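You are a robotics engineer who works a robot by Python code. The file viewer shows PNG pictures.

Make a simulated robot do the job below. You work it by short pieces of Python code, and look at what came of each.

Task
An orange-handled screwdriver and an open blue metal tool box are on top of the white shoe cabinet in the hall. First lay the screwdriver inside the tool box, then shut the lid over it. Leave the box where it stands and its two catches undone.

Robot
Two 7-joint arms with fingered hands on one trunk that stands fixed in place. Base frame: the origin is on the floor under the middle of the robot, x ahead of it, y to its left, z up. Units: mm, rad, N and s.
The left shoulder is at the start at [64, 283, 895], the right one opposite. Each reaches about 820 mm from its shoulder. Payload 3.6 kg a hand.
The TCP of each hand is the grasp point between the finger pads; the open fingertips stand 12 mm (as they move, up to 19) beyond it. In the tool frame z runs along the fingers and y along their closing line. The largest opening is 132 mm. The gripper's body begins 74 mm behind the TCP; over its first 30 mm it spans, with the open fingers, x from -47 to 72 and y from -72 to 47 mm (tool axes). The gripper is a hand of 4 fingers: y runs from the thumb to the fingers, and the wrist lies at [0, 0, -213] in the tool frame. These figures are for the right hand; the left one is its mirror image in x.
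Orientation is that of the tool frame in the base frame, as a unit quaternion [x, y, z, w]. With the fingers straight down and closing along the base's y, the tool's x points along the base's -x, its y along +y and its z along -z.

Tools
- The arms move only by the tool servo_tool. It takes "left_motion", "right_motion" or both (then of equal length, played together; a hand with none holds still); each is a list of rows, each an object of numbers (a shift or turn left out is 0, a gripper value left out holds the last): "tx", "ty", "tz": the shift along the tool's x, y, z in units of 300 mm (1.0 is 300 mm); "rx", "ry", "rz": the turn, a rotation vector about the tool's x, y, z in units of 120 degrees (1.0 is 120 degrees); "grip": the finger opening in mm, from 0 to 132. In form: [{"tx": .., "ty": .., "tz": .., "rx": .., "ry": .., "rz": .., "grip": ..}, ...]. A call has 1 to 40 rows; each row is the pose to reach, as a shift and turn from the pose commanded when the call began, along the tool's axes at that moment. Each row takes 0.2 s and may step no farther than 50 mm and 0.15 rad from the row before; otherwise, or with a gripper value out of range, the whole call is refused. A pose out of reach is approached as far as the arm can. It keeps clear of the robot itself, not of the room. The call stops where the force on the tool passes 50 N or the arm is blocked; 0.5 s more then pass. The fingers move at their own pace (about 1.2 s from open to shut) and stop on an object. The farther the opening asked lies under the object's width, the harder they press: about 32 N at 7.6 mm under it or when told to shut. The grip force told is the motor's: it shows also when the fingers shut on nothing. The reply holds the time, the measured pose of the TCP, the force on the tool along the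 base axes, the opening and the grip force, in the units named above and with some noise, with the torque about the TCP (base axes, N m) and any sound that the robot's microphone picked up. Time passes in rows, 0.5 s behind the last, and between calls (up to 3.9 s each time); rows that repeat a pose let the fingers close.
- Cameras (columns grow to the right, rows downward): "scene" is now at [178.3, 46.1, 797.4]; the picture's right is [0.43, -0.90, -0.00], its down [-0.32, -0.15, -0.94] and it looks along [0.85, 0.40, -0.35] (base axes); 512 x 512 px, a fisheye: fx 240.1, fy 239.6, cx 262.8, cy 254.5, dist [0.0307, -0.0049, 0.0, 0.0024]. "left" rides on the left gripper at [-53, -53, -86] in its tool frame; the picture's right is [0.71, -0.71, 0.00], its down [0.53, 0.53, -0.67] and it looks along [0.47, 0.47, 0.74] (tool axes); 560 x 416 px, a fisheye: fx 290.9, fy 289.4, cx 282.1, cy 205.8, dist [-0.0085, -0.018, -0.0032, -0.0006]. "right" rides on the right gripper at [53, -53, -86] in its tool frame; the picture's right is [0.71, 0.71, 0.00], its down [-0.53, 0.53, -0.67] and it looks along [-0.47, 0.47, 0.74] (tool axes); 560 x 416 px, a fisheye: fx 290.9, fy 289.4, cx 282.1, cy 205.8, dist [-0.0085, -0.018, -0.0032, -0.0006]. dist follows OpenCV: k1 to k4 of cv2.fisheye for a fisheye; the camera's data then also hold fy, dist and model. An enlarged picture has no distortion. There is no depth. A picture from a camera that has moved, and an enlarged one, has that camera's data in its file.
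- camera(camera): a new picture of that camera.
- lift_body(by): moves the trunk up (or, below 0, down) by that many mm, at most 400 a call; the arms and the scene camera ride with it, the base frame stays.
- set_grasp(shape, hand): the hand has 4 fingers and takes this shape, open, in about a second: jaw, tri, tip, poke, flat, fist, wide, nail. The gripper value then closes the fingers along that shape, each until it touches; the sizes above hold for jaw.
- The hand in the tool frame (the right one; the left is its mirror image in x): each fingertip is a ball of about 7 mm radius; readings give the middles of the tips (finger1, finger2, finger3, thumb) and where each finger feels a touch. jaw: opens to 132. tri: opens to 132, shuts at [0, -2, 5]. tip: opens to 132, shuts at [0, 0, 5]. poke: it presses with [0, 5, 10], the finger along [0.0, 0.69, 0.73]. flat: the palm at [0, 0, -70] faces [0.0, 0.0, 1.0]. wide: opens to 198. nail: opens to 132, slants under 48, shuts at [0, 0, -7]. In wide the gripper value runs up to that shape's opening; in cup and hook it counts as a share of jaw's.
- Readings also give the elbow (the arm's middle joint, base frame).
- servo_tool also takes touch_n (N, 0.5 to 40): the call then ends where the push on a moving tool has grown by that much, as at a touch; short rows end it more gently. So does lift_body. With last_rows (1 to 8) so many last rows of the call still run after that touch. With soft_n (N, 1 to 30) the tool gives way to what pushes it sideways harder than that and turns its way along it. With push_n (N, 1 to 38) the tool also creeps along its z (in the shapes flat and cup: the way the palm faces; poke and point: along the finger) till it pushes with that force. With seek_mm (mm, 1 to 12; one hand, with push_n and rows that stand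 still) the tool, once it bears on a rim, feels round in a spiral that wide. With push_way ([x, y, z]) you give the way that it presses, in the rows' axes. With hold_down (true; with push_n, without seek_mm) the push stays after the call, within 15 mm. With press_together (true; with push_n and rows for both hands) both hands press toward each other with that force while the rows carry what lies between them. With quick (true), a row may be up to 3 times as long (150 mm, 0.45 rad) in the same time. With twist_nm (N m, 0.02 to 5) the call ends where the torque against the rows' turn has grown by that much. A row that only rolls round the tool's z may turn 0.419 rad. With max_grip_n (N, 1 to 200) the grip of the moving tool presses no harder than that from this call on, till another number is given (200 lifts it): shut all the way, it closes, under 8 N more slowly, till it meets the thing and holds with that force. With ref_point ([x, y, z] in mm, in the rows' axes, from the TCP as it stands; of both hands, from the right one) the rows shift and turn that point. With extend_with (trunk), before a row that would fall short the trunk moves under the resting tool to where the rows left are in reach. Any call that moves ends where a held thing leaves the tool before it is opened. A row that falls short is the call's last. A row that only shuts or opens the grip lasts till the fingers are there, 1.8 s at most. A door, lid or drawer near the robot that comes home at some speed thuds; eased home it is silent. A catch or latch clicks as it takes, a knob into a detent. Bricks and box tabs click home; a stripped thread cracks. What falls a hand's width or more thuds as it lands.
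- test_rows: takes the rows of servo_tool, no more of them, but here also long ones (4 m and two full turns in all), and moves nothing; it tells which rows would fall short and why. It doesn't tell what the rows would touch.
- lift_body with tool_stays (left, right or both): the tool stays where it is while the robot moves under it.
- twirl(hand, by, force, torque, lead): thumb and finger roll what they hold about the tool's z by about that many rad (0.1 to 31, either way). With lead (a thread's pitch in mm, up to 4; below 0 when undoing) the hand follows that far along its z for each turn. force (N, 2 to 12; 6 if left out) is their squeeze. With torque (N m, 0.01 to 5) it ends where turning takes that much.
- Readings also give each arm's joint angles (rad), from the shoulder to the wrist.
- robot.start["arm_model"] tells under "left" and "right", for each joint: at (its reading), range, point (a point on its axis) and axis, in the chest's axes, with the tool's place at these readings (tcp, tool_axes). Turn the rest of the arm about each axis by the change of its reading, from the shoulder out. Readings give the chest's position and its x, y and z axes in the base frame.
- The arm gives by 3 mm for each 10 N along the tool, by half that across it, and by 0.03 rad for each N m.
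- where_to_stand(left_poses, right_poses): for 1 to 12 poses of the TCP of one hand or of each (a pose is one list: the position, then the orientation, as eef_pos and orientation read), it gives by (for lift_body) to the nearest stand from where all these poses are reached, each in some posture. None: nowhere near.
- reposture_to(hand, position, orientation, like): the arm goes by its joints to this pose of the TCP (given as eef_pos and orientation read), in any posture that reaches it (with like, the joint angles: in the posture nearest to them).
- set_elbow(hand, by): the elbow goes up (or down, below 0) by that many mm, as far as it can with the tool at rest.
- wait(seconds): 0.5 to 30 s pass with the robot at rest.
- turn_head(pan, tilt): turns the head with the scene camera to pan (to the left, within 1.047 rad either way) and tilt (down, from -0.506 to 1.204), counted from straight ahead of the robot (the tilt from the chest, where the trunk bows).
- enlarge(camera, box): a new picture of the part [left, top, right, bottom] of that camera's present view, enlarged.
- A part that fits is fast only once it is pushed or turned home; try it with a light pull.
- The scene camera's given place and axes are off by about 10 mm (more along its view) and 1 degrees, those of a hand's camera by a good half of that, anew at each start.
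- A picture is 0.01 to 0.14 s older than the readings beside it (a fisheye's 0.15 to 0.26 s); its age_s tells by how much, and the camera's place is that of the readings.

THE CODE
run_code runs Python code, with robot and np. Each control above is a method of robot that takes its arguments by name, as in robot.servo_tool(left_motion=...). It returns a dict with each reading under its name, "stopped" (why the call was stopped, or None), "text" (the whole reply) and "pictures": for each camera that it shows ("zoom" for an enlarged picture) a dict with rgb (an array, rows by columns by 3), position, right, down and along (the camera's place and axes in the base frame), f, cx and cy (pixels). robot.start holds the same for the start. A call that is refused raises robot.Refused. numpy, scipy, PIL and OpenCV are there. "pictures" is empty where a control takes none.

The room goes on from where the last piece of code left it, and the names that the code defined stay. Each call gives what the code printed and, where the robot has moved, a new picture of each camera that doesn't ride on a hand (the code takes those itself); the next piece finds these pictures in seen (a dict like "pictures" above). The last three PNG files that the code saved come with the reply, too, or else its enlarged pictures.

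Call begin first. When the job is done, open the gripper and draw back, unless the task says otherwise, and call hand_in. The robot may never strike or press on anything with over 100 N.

Request:
begin()

```text
The code runs in /workdir/runs/start0.
clock: 0.0
left_eef_pos: [323.0, 480.8, 845.2]
left_orientation: [0.0, 1.0, 0.0, -0.001]
left_wrist_force: [-0.1, 0.2, -0.5]
left_moment: [0.0, 0.01, -0.02]
left_gripper_width: 131.8
left_grasp_force: 0.0
left_shape: jaw
left_fingertips: [[-73.1, -0.1, 5.2], [-0.1, 72.5, 4.4], [72.5, 0.1, 5.1], [0.2, -73.3, 5.5]]
left_joint angles: [-0.044, 1.632, 0.796, 2.037, -1.253, 2.011, -1.012]
left_elbow: [90.4, 596.4, 928.5]
right_eef_pos: [350.5, 54.6, 802.0]
right_orientation: [-0.001, 1.0, 0.0, -0.001]
right_wrist_force: [-0.9, -0.4, 0.4]
right_moment: [-0.04, 0.0, -0.01]
right_gripper_width: 131.9
right_grasp_force: 0.1
right_shape: jaw
right_fingertips: [[72.5, -0.2, 4.7], [0.1, 72.7, 4.2], [-71.9, 0.0, 5.1], [-0.1, -73.2, 4.9]]
right_joint angles: [1.805, 0.262, -0.941, 1.738, 1.623, -1.904, 0.281]
right_elbow: [401.2, -214.8, 922.3]
trunk travel left (down, up): [-175.0, 501.0]
chest position: [46.6, 0.9, 898.0]
chest axes: [[0.976, 0.0, -0.2177], [0.0, 1.0, -0.0001], [0.2177, 0.0001, 0.976]]
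head pan, tilt: [0.443, 0.356]
at 0 s; pictures: scene
```

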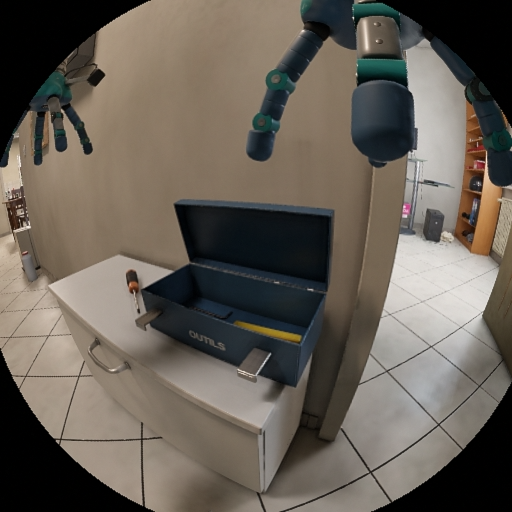

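```python
import numpy as np, cv2, json
from PIL import Image
s=robot.start
for k,v in s.items():
    if k not in('pictures','text'): print(k, v)
p=s['pictures']['scene']
print({k:v for k,v in p.items() if k!='rgb'})
r=robot.enlarge(camera='scene',box=[100,180,360,440])
print({k:v for k,v in r['pictures']['zoom'].items() if k!='rgb'}, r['pictures']['zoom']['rgb'].shape)
r2=robot.enlarge(camera='scene',box=[90,240,190,340])
```

```text
stopped None
clock 0.0
left_eef_pos [323.0, 480.8, 845.2]
left_orientation [0.0, 1.0, 0.0, -0.001]
left_wrist_force [-0.1, 0.2, -0.5]
left_moment [0.0, 0.01, -0.02]
left_gripper_width 131.8
left_grasp_force 0.0
left_shape jaw
left_fingertips [[-73.1, -0.1, 5.2], [-0.1, 72.5, 4.4], [72.5, 0.1, 5.1], [0.2, -73.3, 5.5]]
left_joint angles [-0.044, 1.632, 0.796, 2.037, -1.253, 2.011, -1.012]
left_elbow [90.4, 596.4, 928.5]
right_eef_pos [350.5, 54.6, 802.0]
right_orientation [-0.001, 1.0, 0.0, -0.001]
right_wrist_force [-0.9, -0.4, 0.4]
right_moment [-0.04, 0.0, -0.01]
right_gripper_width 131.9
right_grasp_force 0.1
right_shape jaw
right_fingertips [[72.5, -0.2, 4.7], [0.1, 72.7, 4.2], [-71.9, 0.0, 5.1], [-0.1, -73.2, 4.9]]
right_joint angles [1.805, 0.262, -0.941, 1.738, 1.623, -1.904, 0.281]
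right_elbow [401.2, -214.8, 922.3]
trunk travel left (down, up) [-175.0, 501.0]
chest position [46.6, 0.9, 898.0]
chest axes [[0.976, 0.0, -0.2177], [0.0, 1.0, -0.0001], [0.2177, 0.0001, 0.976]]
head pan, tilt [0.443, 0.356]
arm_model {'left': {'at': [-0.04451, 1.63171, 0.79517, 2.03697, -1.25227, 2.01062, -1.01281], 'range': [[-1.15192, 2.96706], [-0.40143, 2.56563], [-2.56563, 2.56563], [0.03491, 2.51327], [-2.86234, 2.86234], [-2.00713, 2.00713], [-3.00197, 3.00197]], 'point': [[18.9, 214.5, 1.4], [18.0, 282.5, 1.4], [17.0, 376.0, 7.1], [36.0, 592.9, 40.4], [105.8, 574.4, 104.6], [234.4, 480.6, 218.7], [246.3, 480.6, 165.0]], 'axis': [[0.0003, -0.9553, -0.2956], [0.999, 0.0132, -0.0416], [0.0106, -0.9981, -0.0611], [0.6837, 0.0518, -0.7279], [-0.6566, 0.479, -0.5826], [0.5165, 0.8485, 0.1154], [-0.2177, -0.0002, 0.976]], 'slides': [False, False, False, False, False, False, False], 'tcp': [280.7, 480.6, 10.9], 'tool_axes': [[-0.976, -0.0002, -0.2177], [-0.0003, 1.0, 0.0002], [0.2177, 0.0002, -0.976]]}, 'right': {'at': [1.80537, 0.26145, -0.94038, 1.73765, 1.62351, -1.90468, 0.28065], 'range': [[-1.15192, 2.96706], [-0.40143, 2.56563], [-2.56563, 2.56563], [0.03491, 2.51327], [-2.86234, 2.86234], [-2.00713, 2.00713], [-3.00197, 3.00197]], 'point': [[18.9, -214.6, 1.3], [38.4, -275.4, 25.0], [129.4, -265.5, 44.8], [336.7, -215.1, 99.8], [333.7, -123.8, 131.5], [269.7, 54.0, 183.0], [281.7, 54.0, 129.3]], 'axis': [[-0.0002, -0.9554, 0.2954], [0.2333, -0.2873, -0.929], [0.9717, 0.1055, 0.2114], [-0.1665, -0.329, 0.9295], [-0.3267, 0.9079, 0.2629], [0.9378, 0.2768, 0.2094], [0.2179, 0.0001, -0.976]], 'slides': [False, False, False, False, False, False, False], 'tcp': [316.1, 54.0, -24.8], 'tool_axes': [[-0.976, 0.0001, -0.2179], [0.0001, 1.0, 0.0001], [0.2179, 0.0001, -0.976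]]}}
{'position': array([178.3,  46.1, 797.4]), 'right': array([ 4.291e-01, -9.033e-01, -3.000e-04]), 'down': array([-0.3157, -0.1496, -0.937 ]), 'along': array([ 0.8463,  0.4022, -0.3493]), 'f': 240.1, 'cx': 262.8, 'cy': 254.5, 'fy': 239.6, 'dist': array([ 0.0307, -0.0049,  0.    ,  0.0024]), 'model': 'fisheye', 'age_s': 0.162}
{'position': array([178.3,  46.1, 797.4]), 'right': array([ 4.291e-01, -9.033e-01, -3.000e-04]), 'down': array([-0.3157, -0.1496, -0.937 ]), 'along': array([ 0.8463,  0.4022, -0.3493]), 'f': 327.8, 'cx': 336.8, 'cy': 125.1, 'age_s': 0.162} (512, 512, 3)
at 0 s; pictures: 002_zoom.png, 003_zoom.png
```

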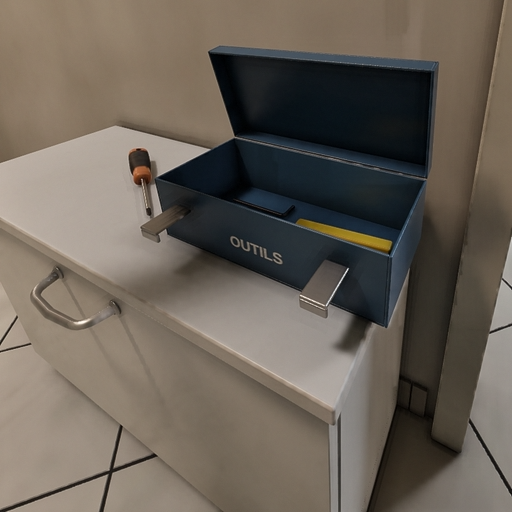

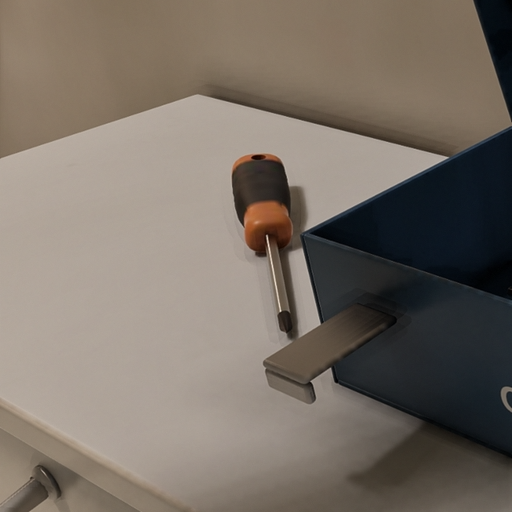

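```python
def save(p,name,scale=1):
    im=Image.fromarray(np.asarray(p['rgb']).astype(np.uint8))
    if scale!=1: im=im.resize((int(im.width*scale),int(im.height*scale)),Image.LANCZOS)
    im.save(name)
S0=robot.start['pictures']['scene']
Z0=r['pictures']['zoom']; Z1=r2['pictures']['zoom']
L0=robot.camera(camera='left')['pictures']['left']
R0=robot.camera(camera='right')['pictures']['right']
save(L0,'L0.png',2);save(R0,'R0.png',2)
for p in (L0,R0): print({k:v for k,v in p.items() if k!='rgb'})
```

```text
{'position': array([375.9, 426.9, 931.3]), 'right': array([-0.7081, -0.7062,  0.0008]), 'down': array([-0.5248,  0.5269,  0.6686]), 'along': array([-0.4726,  0.473 , -0.7436]), 'f': 290.9, 'cx': 282.1, 'cy': 205.8, 'fy': 289.4, 'dist': array([-0.0085, -0.018 , -0.0032, -0.0006]), 'model': 'fisheye', 'age_s': 0.191}
{'position': array([2.971e+02, 8.000e-01, 8.874e+02]), 'right': array([-0.7075,  0.7067, -0.0016]), 'down': array([0.5244, 0.5266, 0.6691]), 'along': array([ 0.4737,  0.4726, -0.7432]), 'f': 290.9, 'cx': 282.1, 'cy': 205.8, 'fy': 289.4, 'dist': array([-0.0085, -0.018 , -0.0032, -0.0006]), 'model': 'fisheye', 'age_s': 0.203}
at 0 s; pictures: L0.png, R0.png
```

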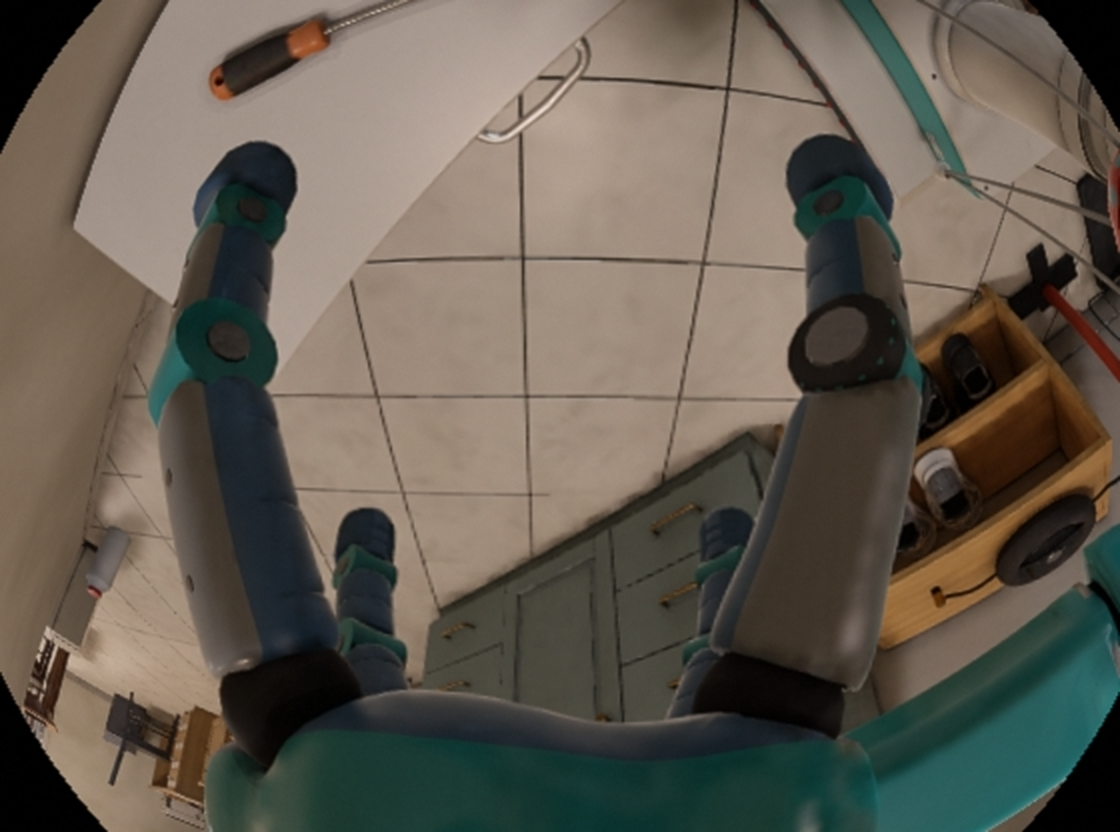

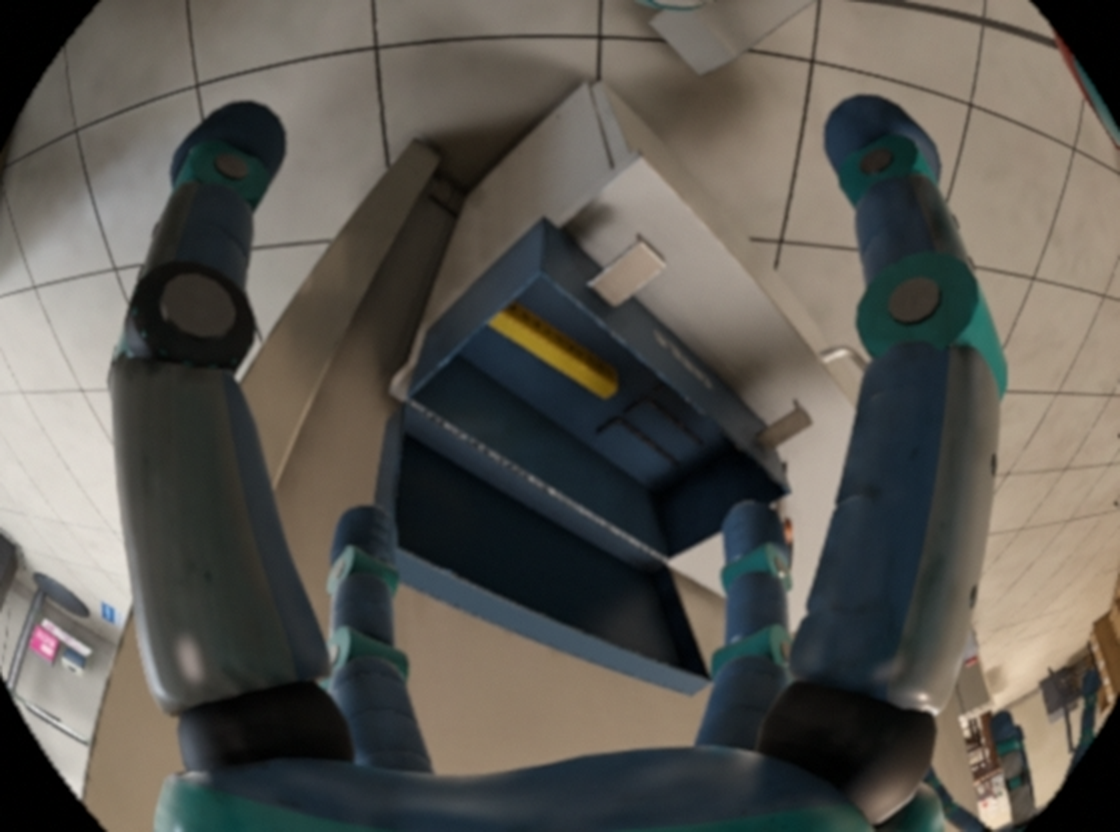

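```python
from scipy.spatial.transform import Rotation as Rot
def ray(p,u,v):
    x=(u-p['cx'])/p['f']; y=(v-p['cy'])/p.get('fy',p['f'])
    if p.get('model')=='fisheye':
        td=np.hypot(x,y); k=p['dist']; t=td
        for _ in range(20):
            f=t*(1+k[0]*t**2+k[1]*t**4+k[2]*t**6+k[3]*t**8)-td
            df=1+3*k[0]*t**2+5*k[1]*t**4+7*k[2]*t**6+9*k[3]*t**8
            t-=f/df
        s=np.sin(t)/max(td,1e-9)
        d=np.array([x*s,y*s,np.cos(t)])
    else: d=np.array([x,y,1.0])
    d=d[0]*np.array(p['right'])+d[1]*np.array(p['down'])+d[2]*np.array(p['along'])
    return np.array(p['position'],float), d/np.linalg.norm(d)
def proj(p,P):
    d=np.array(P,float)-p['position']
    x,y,z=d@p['right'],d@p['down'],d@p['along']
    if p.get('model')=='fisheye':
        r=np.hypot(x,y); t=np.arctan2(r,z); k=p['dist']
        td=t*(1+k[0]*t**2+k[1]*t**4+k[2]*t**6+k[3]*t**8)
        return np.array([p['cx']+p['f']*td*x/r,p['cy']+p['fy']*td*y/r])
    return np.array([p['cx']+p['f']*x/z,p['cy']+p.get('fy',p['f'])*y/z])
def tri(*obs):
    A=np.zeros((3,3));b=np.zeros(3);rs=[]
    for p,u,v in obs:
        o,d=ray(p,u,v);M=np.eye(3)-np.outer(d,d);A+=M;b+=M@o;rs.append((o,d))
    X=np.linalg.solve(A,b)
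    return X.round(1),[round(float(np.linalg.norm(np.cross(X-o,d))),1) for o,d in rs]
def onz(p,u,v,z):
    o,d=ray(p,u,v);return (o+d*(z-o[2])/d[2]).round(1)
def zoom(cam,box,name=None,scale=2):
    p=robot.enlarge(camera=cam,box=box)['pictures']['zoom']
    if name: save(p,name,scale)
    return p
ZR0=zoom('right',[170,90,420,360],'ZR0.png')
ZL0=zoom('left',[20,0,240,200],'ZL0.png')
save(Z0,'Z0.png',2)
print(ZR0['rgb'].shape,ZL0['rgb'].shape)
```

```text
(560, 560, 3) (560, 560, 3)
at 0 s; pictures: ZR0.png, ZL0.png, Z0.png
```

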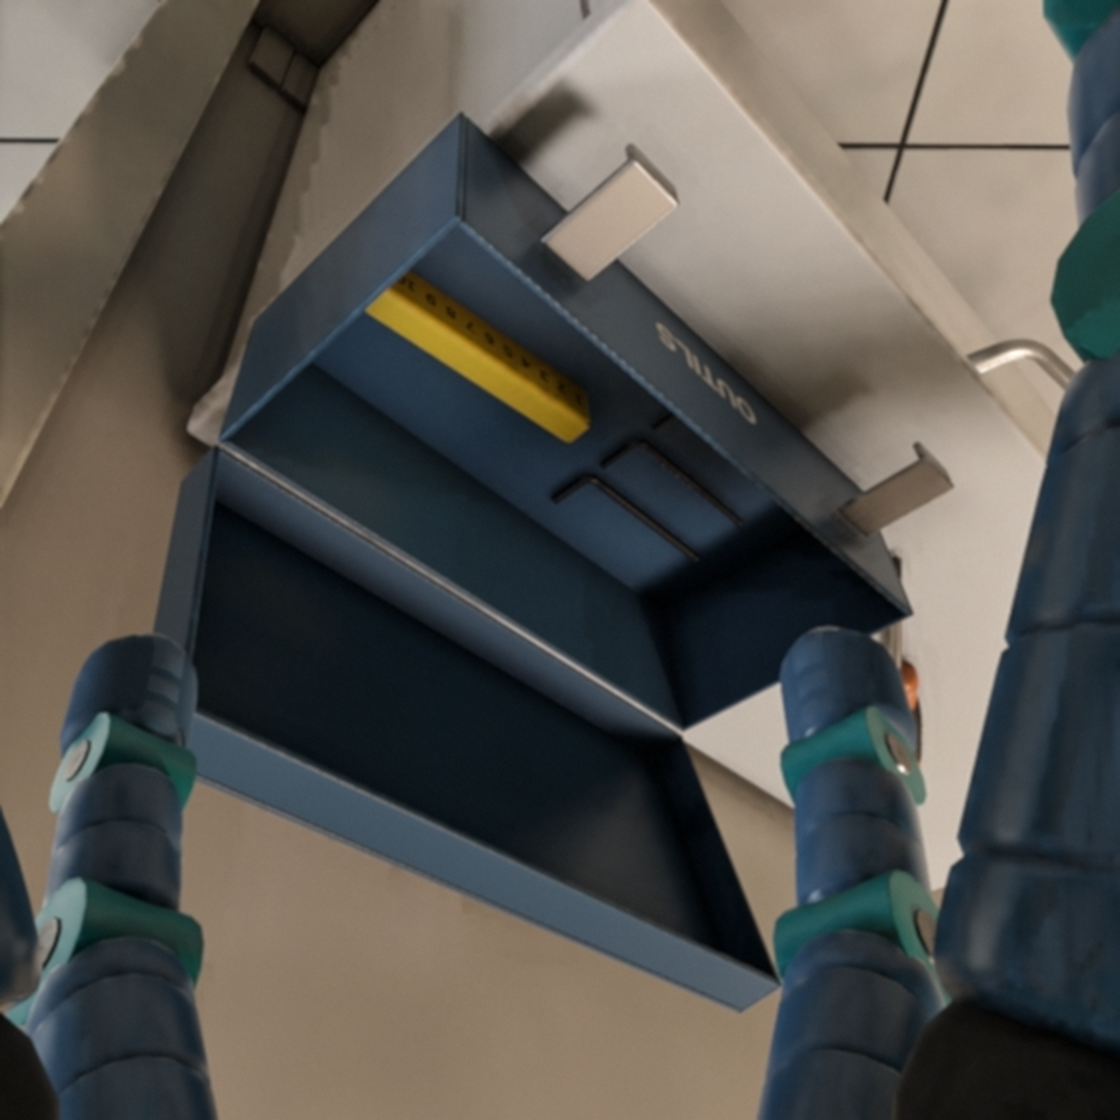

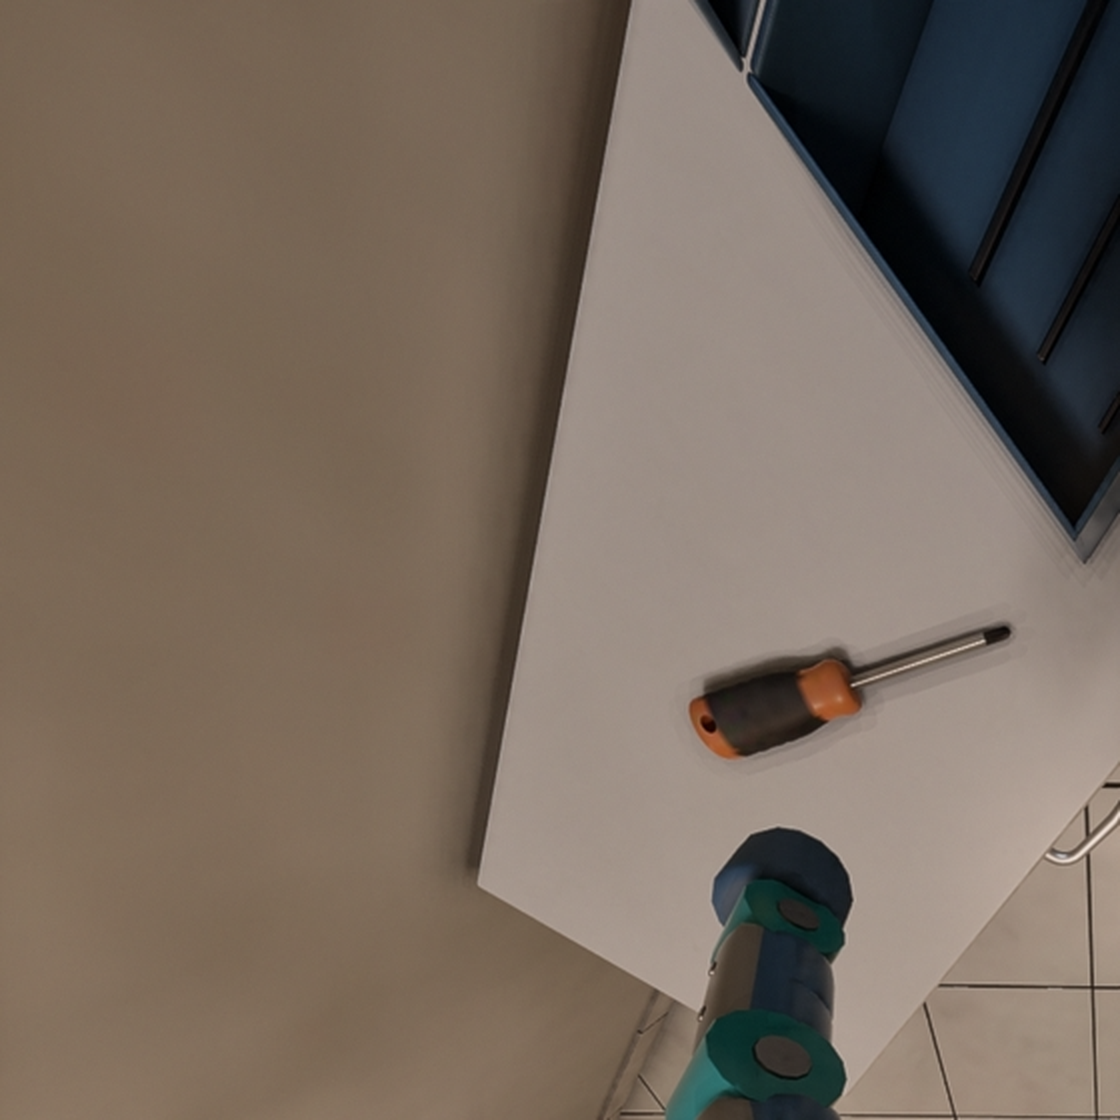

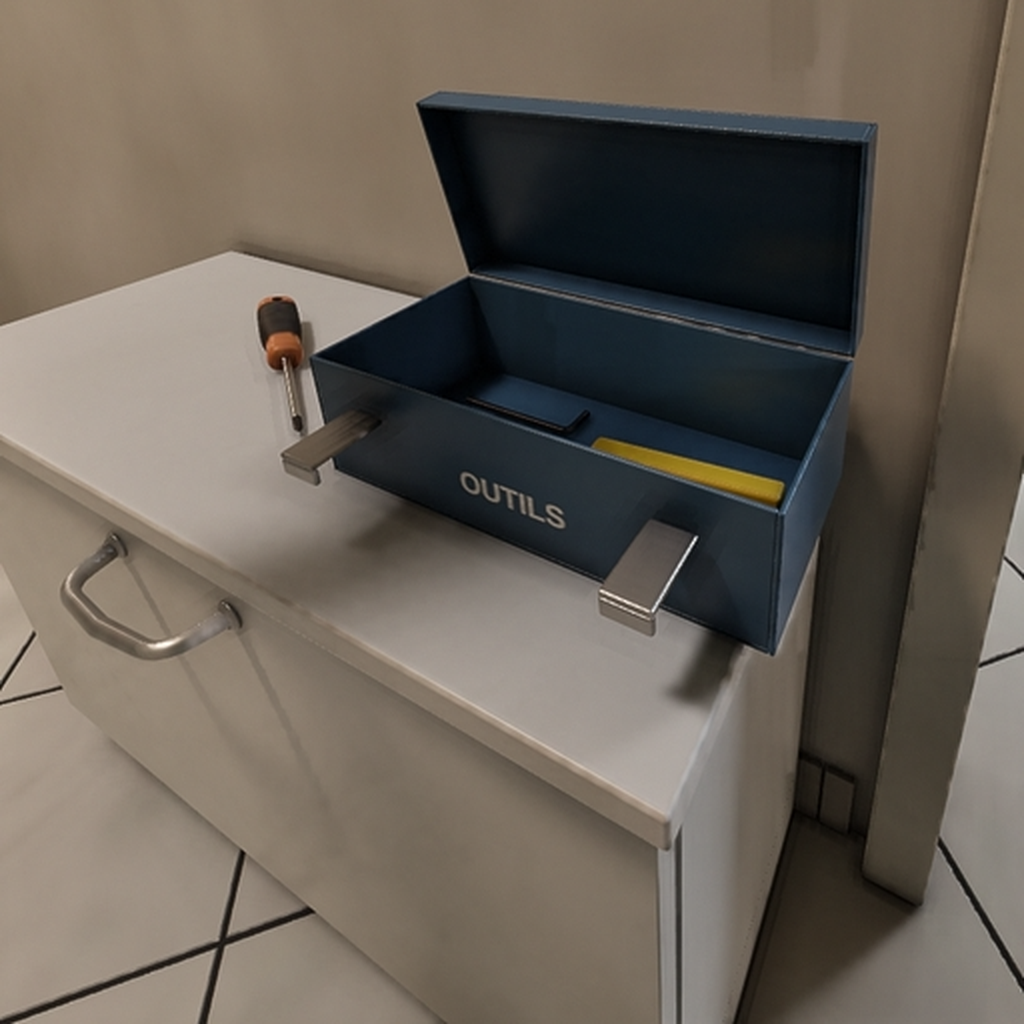

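```python
def o(p,u,v,s=2): return (p,(u+0.5)/s-0.5,(v+0.5)/s-0.5)
pts={
'rimFL':[o(Z0,311,358),o(ZR0,912,613),o(ZL0,1076,537)],
'rimBL':[o(Z0,470,276),o(ZR0,683,731),o(ZL0,748,78)],
'rimFR':[o(Z0,781,513),o(ZR0,460,217)],
'rimBR':[o(Z0,853,360),o(ZR0,222,441)],
'botFR':[o(Z0,774,655),o(ZR0,463,113)],
'botFL':[o(Z0,334,468),o(ZL0,1085,562)],
'lidL_in':[o(Z0,417,102),o(ZR0,781,984)],
'lidL_out':[o(Z0,438,92),o(ZR0,741,1011)],
'cabBL':[o(Z0,232,251),o(ZL0,478,885)],
'cabFR':[o(Z0,668,822),o(R0,637,155)],
'sd_tip':[o(Z0,299,430),o(ZL0,1010,631)],
'sd_neck':[o(Z0,285,360),o(ZL0,853,684)],
'sd_hole':[o(Z0,277,299),o(ZL0,708,724)],
'catchL':[o(Z0,281,456),o(ZR0,952,486)],
'catchR':[o(Z0,654,612),o(ZR0,634,159)],
}
P={}
for k,v in pts.items():
    P[k],e=tri(*v);print(k,P[k],e)
```

```text
rimFL [420.1 416.4 578.1] [7.7, 6.9, 1.3]
rimBL [561.1 414.2 581.3] [5.9, 6.2, 2.1]
rimFR [425.  108.6 572. ] [1.8, 1.8]
rimBR [552.5 102.1 590.8] [2.5, 2.5]
botFR [428.1 108.7 475.9] [2.9, 2.9]
botFL [418.4 418.7 497. ] [4.0, 4.0]
lidL_in [517.5 395.  730.4] [8.4, 8.4]
lidL_out [540.1 397.3 734.6] [8.4, 8.4]
cabBL [629.6 861.6 515.3] [2.0, 2.0]
cabFR [349.7 131.1 445.2] [0.4, 0.4]
sd_tip [430.9 470.5 504. ] [3.5, 3.5]
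sd_neck [482.5 554.9 515.3] [3.4, 3.4]
sd_hole [529.  625.  539.1] [2.8, 2.8]
catchL [373.  393.1 540.9] [7.0, 7.0]
catchR [377.1 151.4 536.6] [0.6, 0.6]
at 0 s; pictures: none, as the robot has not moved
```

```python
state={'r':robot.start}
def upd(r):
    state['r']=r; return r
def pose(h):
    r=state['r']; return np.array(r[h+'_eef_pos'],float), Rot.from_quat(r[h+'_orientation'])
def Rdown(yaw_deg):
    # tool z down, tool y pointing at heading yaw (deg from +x)
    a=np.radians(yaw_deg); y=np.array([np.cos(a),np.sin(a),0]); z=np.array([0,0,-1.]); x=np.cross(y,z)
    return Rot.from_matrix(np.c_[x,y,z])
def mkrow(p0,R0,p,R,grip=None):
    t=R0.inv().apply(np.array(p,float)-p0)/300; rv=(R0.inv()*R).as_rotvec()/np.radians(120)
    d=dict(tx=float(t[0]),ty=float(t[1]),tz=float(t[2]),rx=float(rv[0]),ry=float(rv[1]),rz=float(rv[2]))
    if grip is not None: d['grip']=float(grip)
    return d
def rows_to(h,wps,step=25,rstep=0.1,grip=None):
    p0,R0=pose(h); pc,Rc=p0,R0; rows=[]
    for p,R in wps:
        p=pc if p is None else np.array(p,float); R=Rc if R is None else R
        rv=(Rc.inv()*R).as_rotvec()
        n=max(1,int(np.ceil(max(np.linalg.norm(p-pc)/step,np.linalg.norm(rv)/rstep))))
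        for i in range(1,n+1):
            rows.append(mkrow(p0,R0,pc+(p-pc)*i/n,Rc*Rot.from_rotvec(rv*i/n),grip))
        pc,Rc=p,R
    return rows
def show(h,r=None):
    r=r or state['r']
    print('stopped:',r.get('stopped'),'| t',r.get('clock'))
    for k in ('eef_pos','orientation','wrist_force','moment','gripper_width','grasp_force','joint angles','elbow'):
        print('  ',k,r.get(h+'_'+k),end=';')
    print()
    for k in r:
        if 'sound' in k or 'touch' in k or 'heard' in k: print('  ',k,r[k])
def move(h,p=None,R=None,step=25,rstep=0.1,grip=None,wps=None,quiet=False,**kw):
    rows=rows_to(h,wps or [(p,R)],step,rstep,grip)
    assert len(rows)<=40,len(rows)
    r=upd(robot.servo_tool(**{h+'_motion':rows},**kw))
    if not quiet: show(h,r)
    return r
def test(h,wps,step=45,rstep=0.14):
    rows=rows_to(h,wps,step,rstep)
    r=robot.test_rows(**{h+'_motion':rows}); print(len(rows),r['text'])
test('left',[([340,450,780],Rdown(0))])
test('left',[([400,500,700],Rdown(-32)),([505,590,520],None)])
test('right',[([330,-60,790],None)])
```

```text
12 every row is in reach
left fingertips at the last pose, as now bent (base frame): [[340.0, 377.0, 777.0], [413.0, 450.0, 777.0], [340.0, 523.0, 777.0], [267.0, 450.0, 776.0]]
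22 left hand would fall short: row 15, 16, 17, 18, 19, 20, 21, 22 (row 15: joint 7 at its end (1 is at the shoulder); short by 9.0 mm and 0.122 rad; another posture of the arm reaches the last pose; with extend_with the robot looks for a place from which the rows are in reach)
left fingertips at the last pose, as now bent (base frame): [[467.0, 528.0, 517.0], [567.0, 551.0, 517.0], [544.0, 652.0, 517.0], [443.0, 629.0, 517.0]]
3 every row is in reach
right fingertips at the last pose, as now bent (base frame): [[257.0, -61.0, 787.0], [329.0, 11.0, 787.0], [401.0, -61.0, 787.0], [329.0, -134.0, 787.0]]
at 0 s; pictures: scene
```

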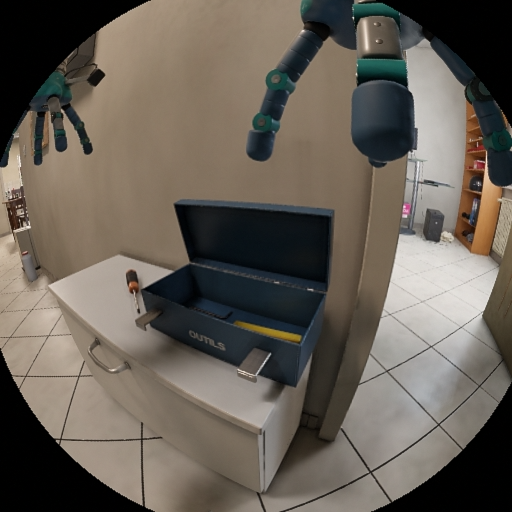

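```python
move('right',[350,-80,790])
R1=robot.camera(camera='right')['pictures']['right']
ZR1=zoom('right',[200,130,440,370],'ZR1.png')
move('left',[340,450,780],Rdown(0))
L1=robot.camera(camera='left')['pictures']['left']; save(L1,'L1.png',2)
```

```text
stopped: None | t 1.9
   eef_pos [349.1, -79.4, 788.6];   orientation [-0.001, 1.0, 0.0, -0.001];   wrist_force [0.1, 0.2, 0.3];   moment [-0.03, 0.01, -0.01];   gripper_width 131.9;   grasp_force 0.0;   joint angles [1.782, 0.761, -1.068, 2.152, 1.799, -1.698, 0.229];   elbow [385.2, -363.2, 959.1];
stopped: None | t 6.4
   eef_pos [337.0, 450.2, 782.2];   orientation [0.706, 0.708, -0.002, 0.002];   wrist_force [0.9, 0.4, -0.3];   moment [-0.01, 0.03, 0.01];   gripper_width 131.8;   grasp_force 0.0;   joint angles [-0.129, 1.681, 0.616, 2.152, -1.318, 1.731, -2.522];   elbow [88.9, 588.8, 940.8];
at 6 s; pictures: scene, ZR1.png, L1.png
```

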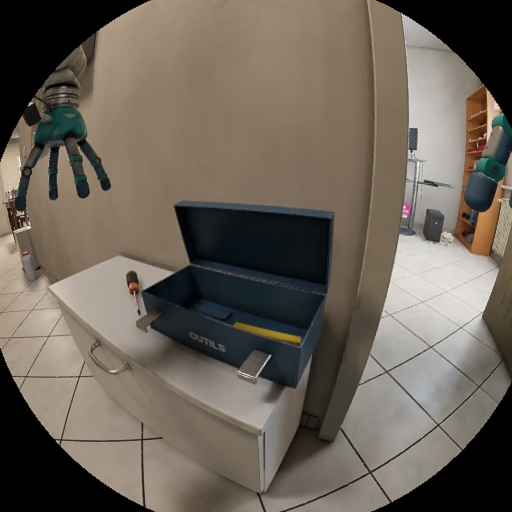

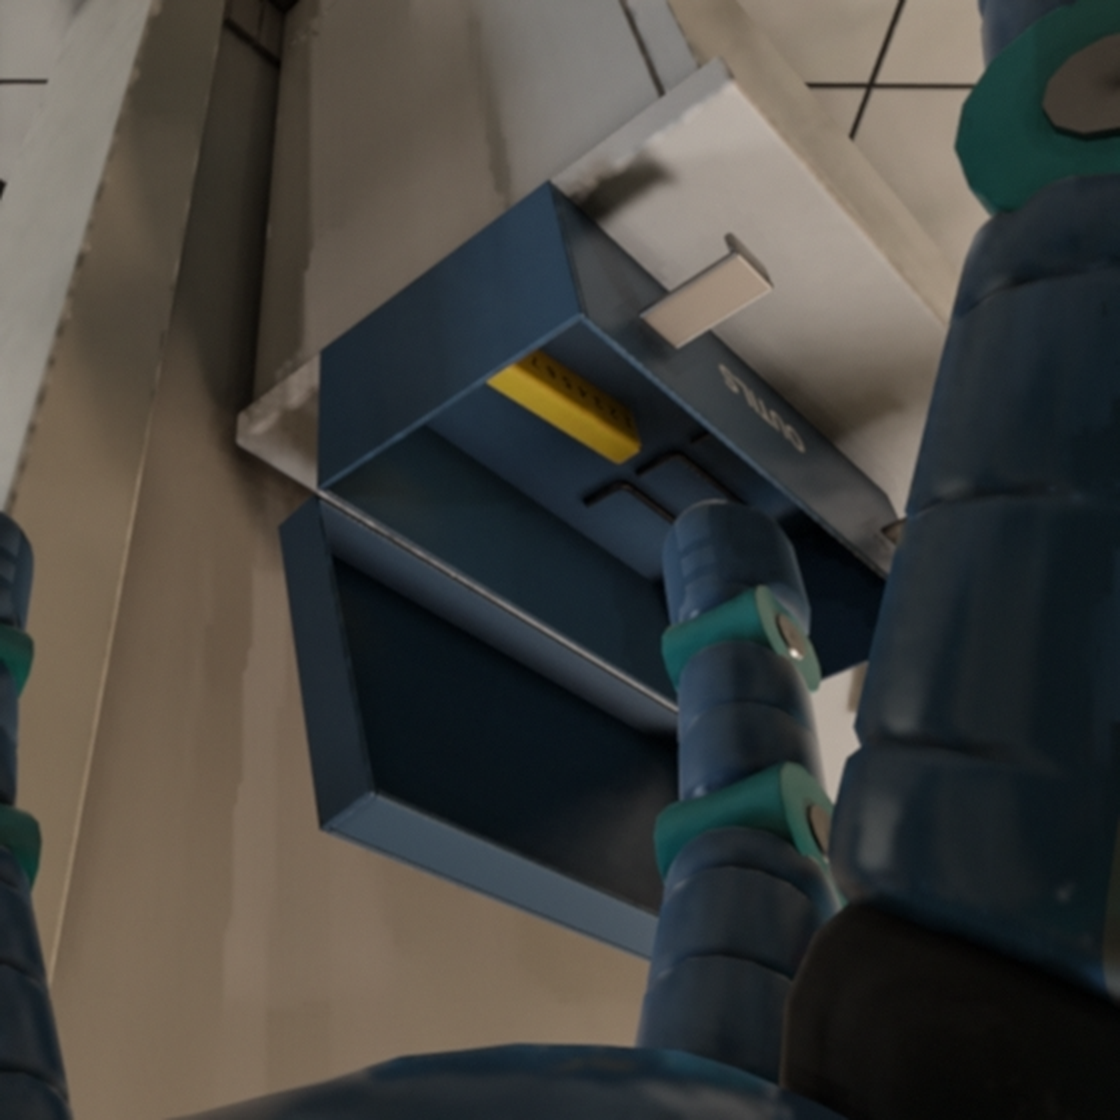

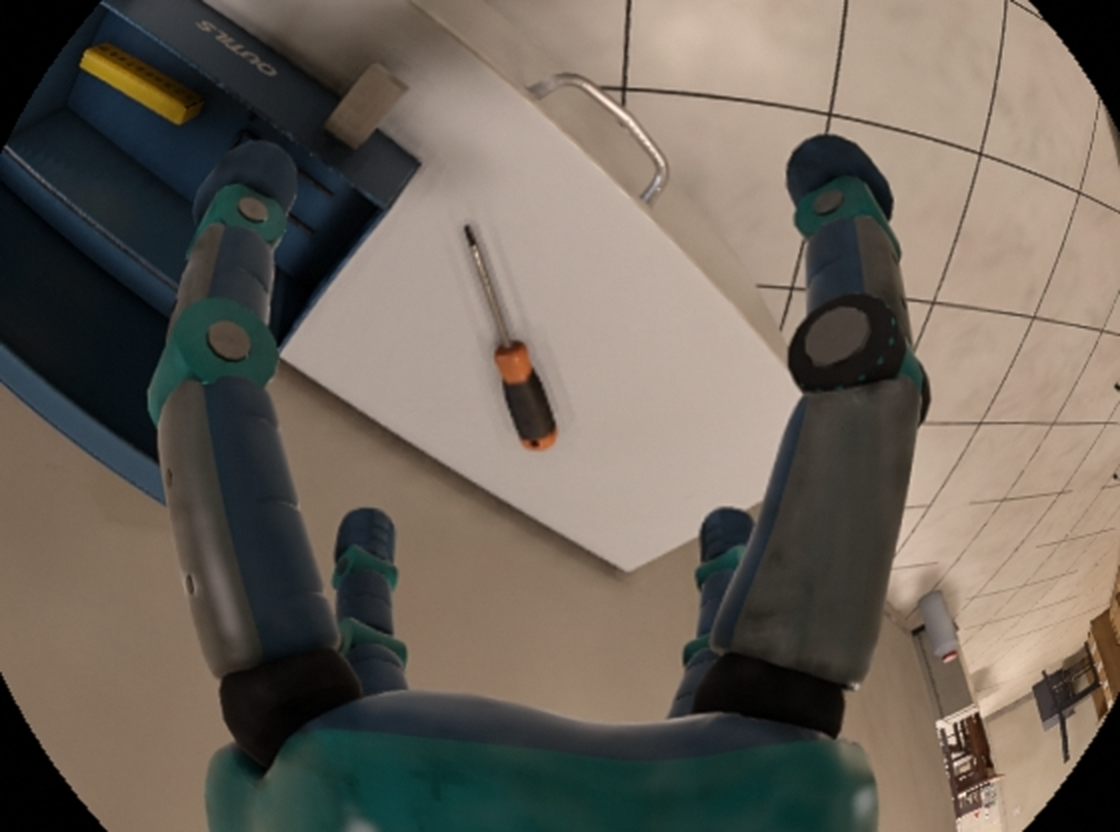

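```python
ZL1=zoom('left',[120,60,360,300],'ZL1.png')
move('left',[350,230,790],Rdown(0))
L2=robot.camera(camera='left')['pictures']['left']; save(L2,'L2.png',2)
ZL2=zoom('left',[140,80,400,340],'ZL2.png')
```

```text
stopped: None | t 8.7
   eef_pos [349.5, 227.2, 789.5];   orientation [0.709, 0.705, 0.004, -0.002];   wrist_force [0.4, 1.0, -0.5];   moment [0.01, 0.0, -0.01];   gripper_width 131.8;   grasp_force 0.1;   joint angles [-0.407, 2.529, 0.883, 2.243, -0.935, 1.103, -2.047];   elbow [207.8, 450.6, 1121.2];
at 9 s; pictures: scene, ZL1.png, L2.png, ZL2.png
```

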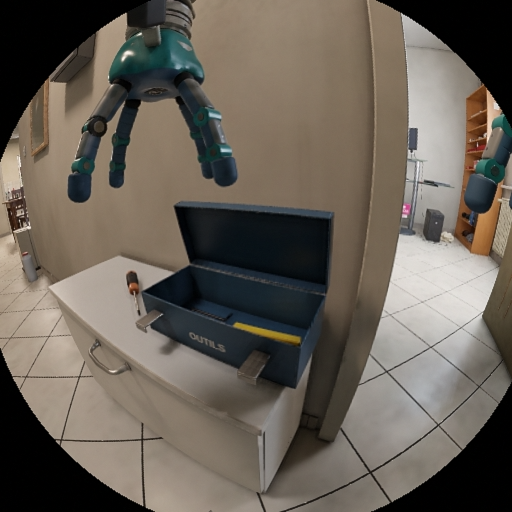

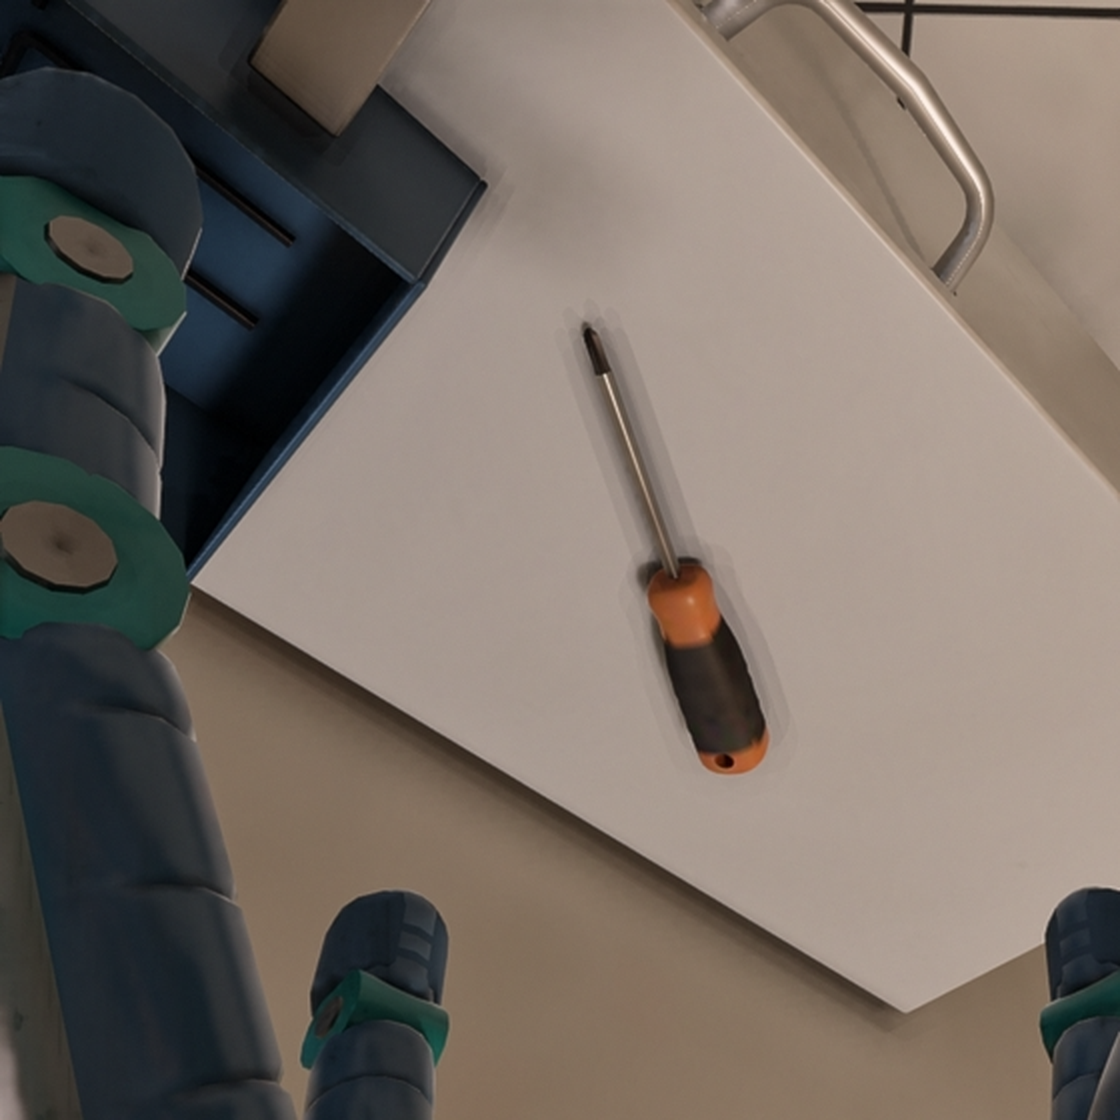

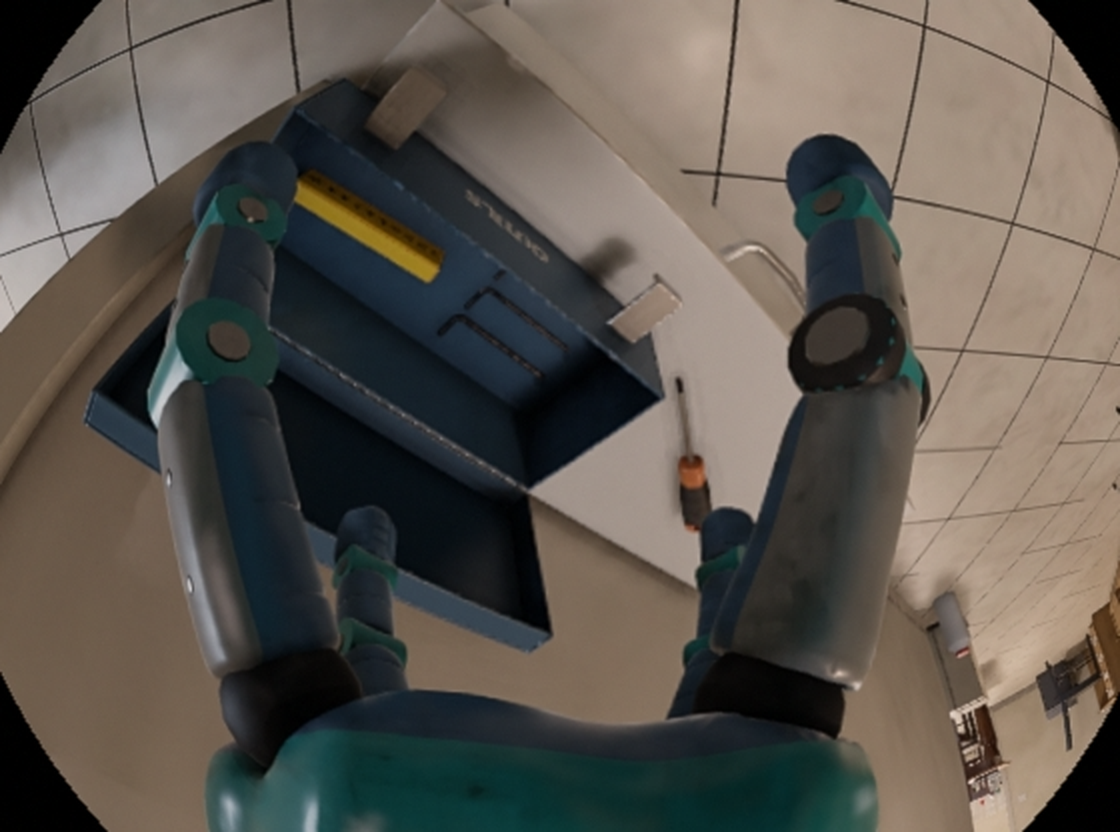

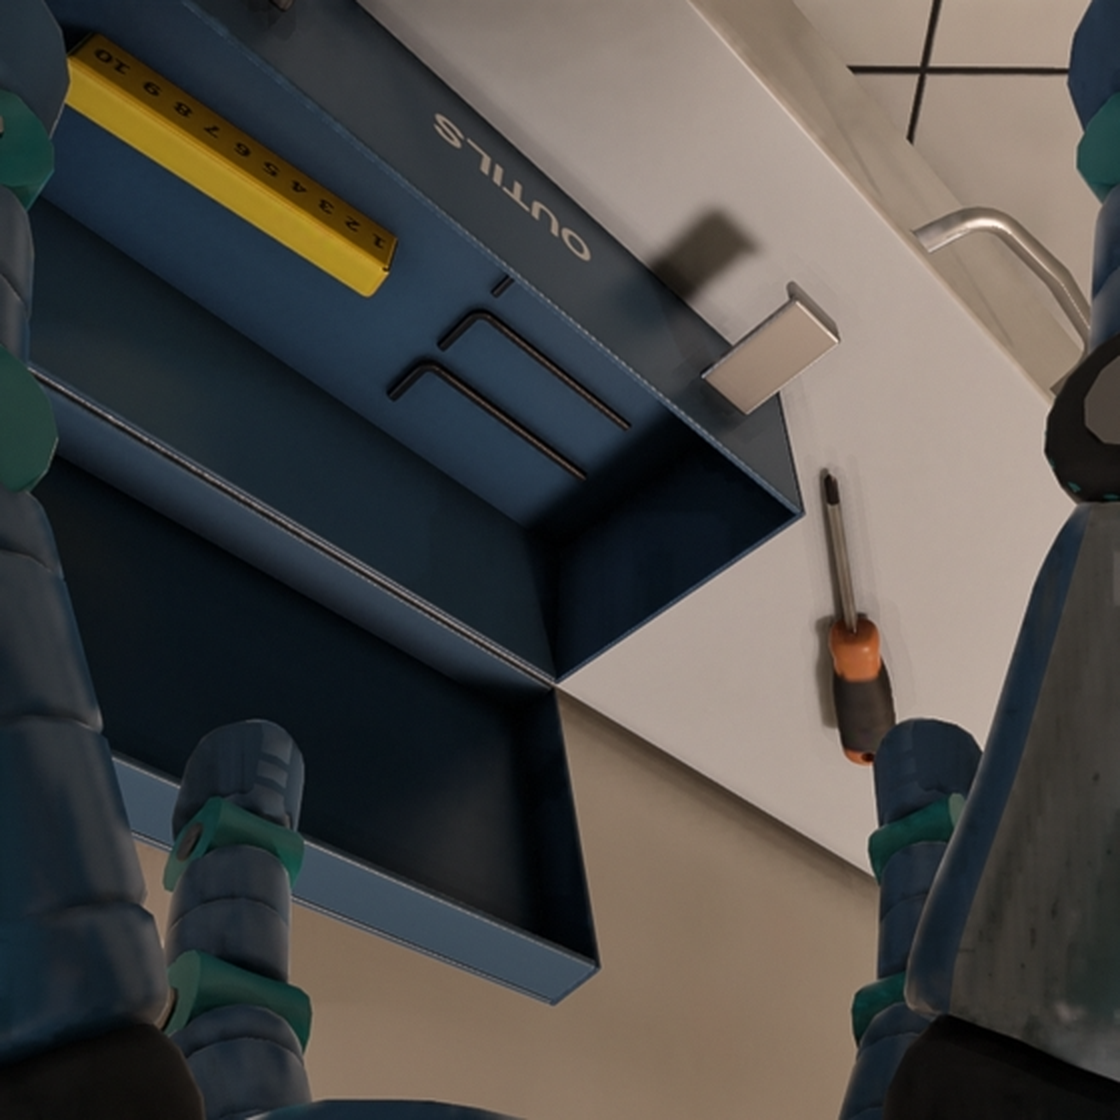

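```python
move('left',[400,520,790],Rdown(0))
L3=robot.camera(camera='left')['pictures']['left']; save(L3,'L3.png',2)
move('left',[400,520,790],Rdown(-20))
L4=robot.camera(camera='left')['pictures']['left']; save(L4,'L4.png',2)
ZL4=zoom('left',[0,20,300,320],'ZL4.png')
```

```text
stopped: None | t 11.4
   eef_pos [400.4, 524.2, 788.9];   orientation [0.707, 0.707, -0.003, 0.001];   wrist_force [0.5, 0.4, 0.3];   moment [0.0, -0.01, 0.05];   gripper_width 131.8;   grasp_force 0.1;   joint angles [-0.394, 1.918, 0.651, 1.74, -1.236, 1.536, -2.878];   elbow [114.8, 573.5, 1001.6];
stopped: None | t 13.8
   eef_pos [399.4, 520.4, 790.5];   orientation [0.785, 0.619, -0.003, 0.0];   wrist_force [-0.3, -0.9, -0.7];   moment [-0.01, 0.01, 0.0];   gripper_width 131.8;   grasp_force 0.0;   joint angles [0.442, 1.494, 0.22, 1.806, -1.543, 2.004, -3.007];   elbow [147.0, 588.1, 883.3];
at 14 s; pictures: scene, L3.png, L4.png, ZL4.png
```

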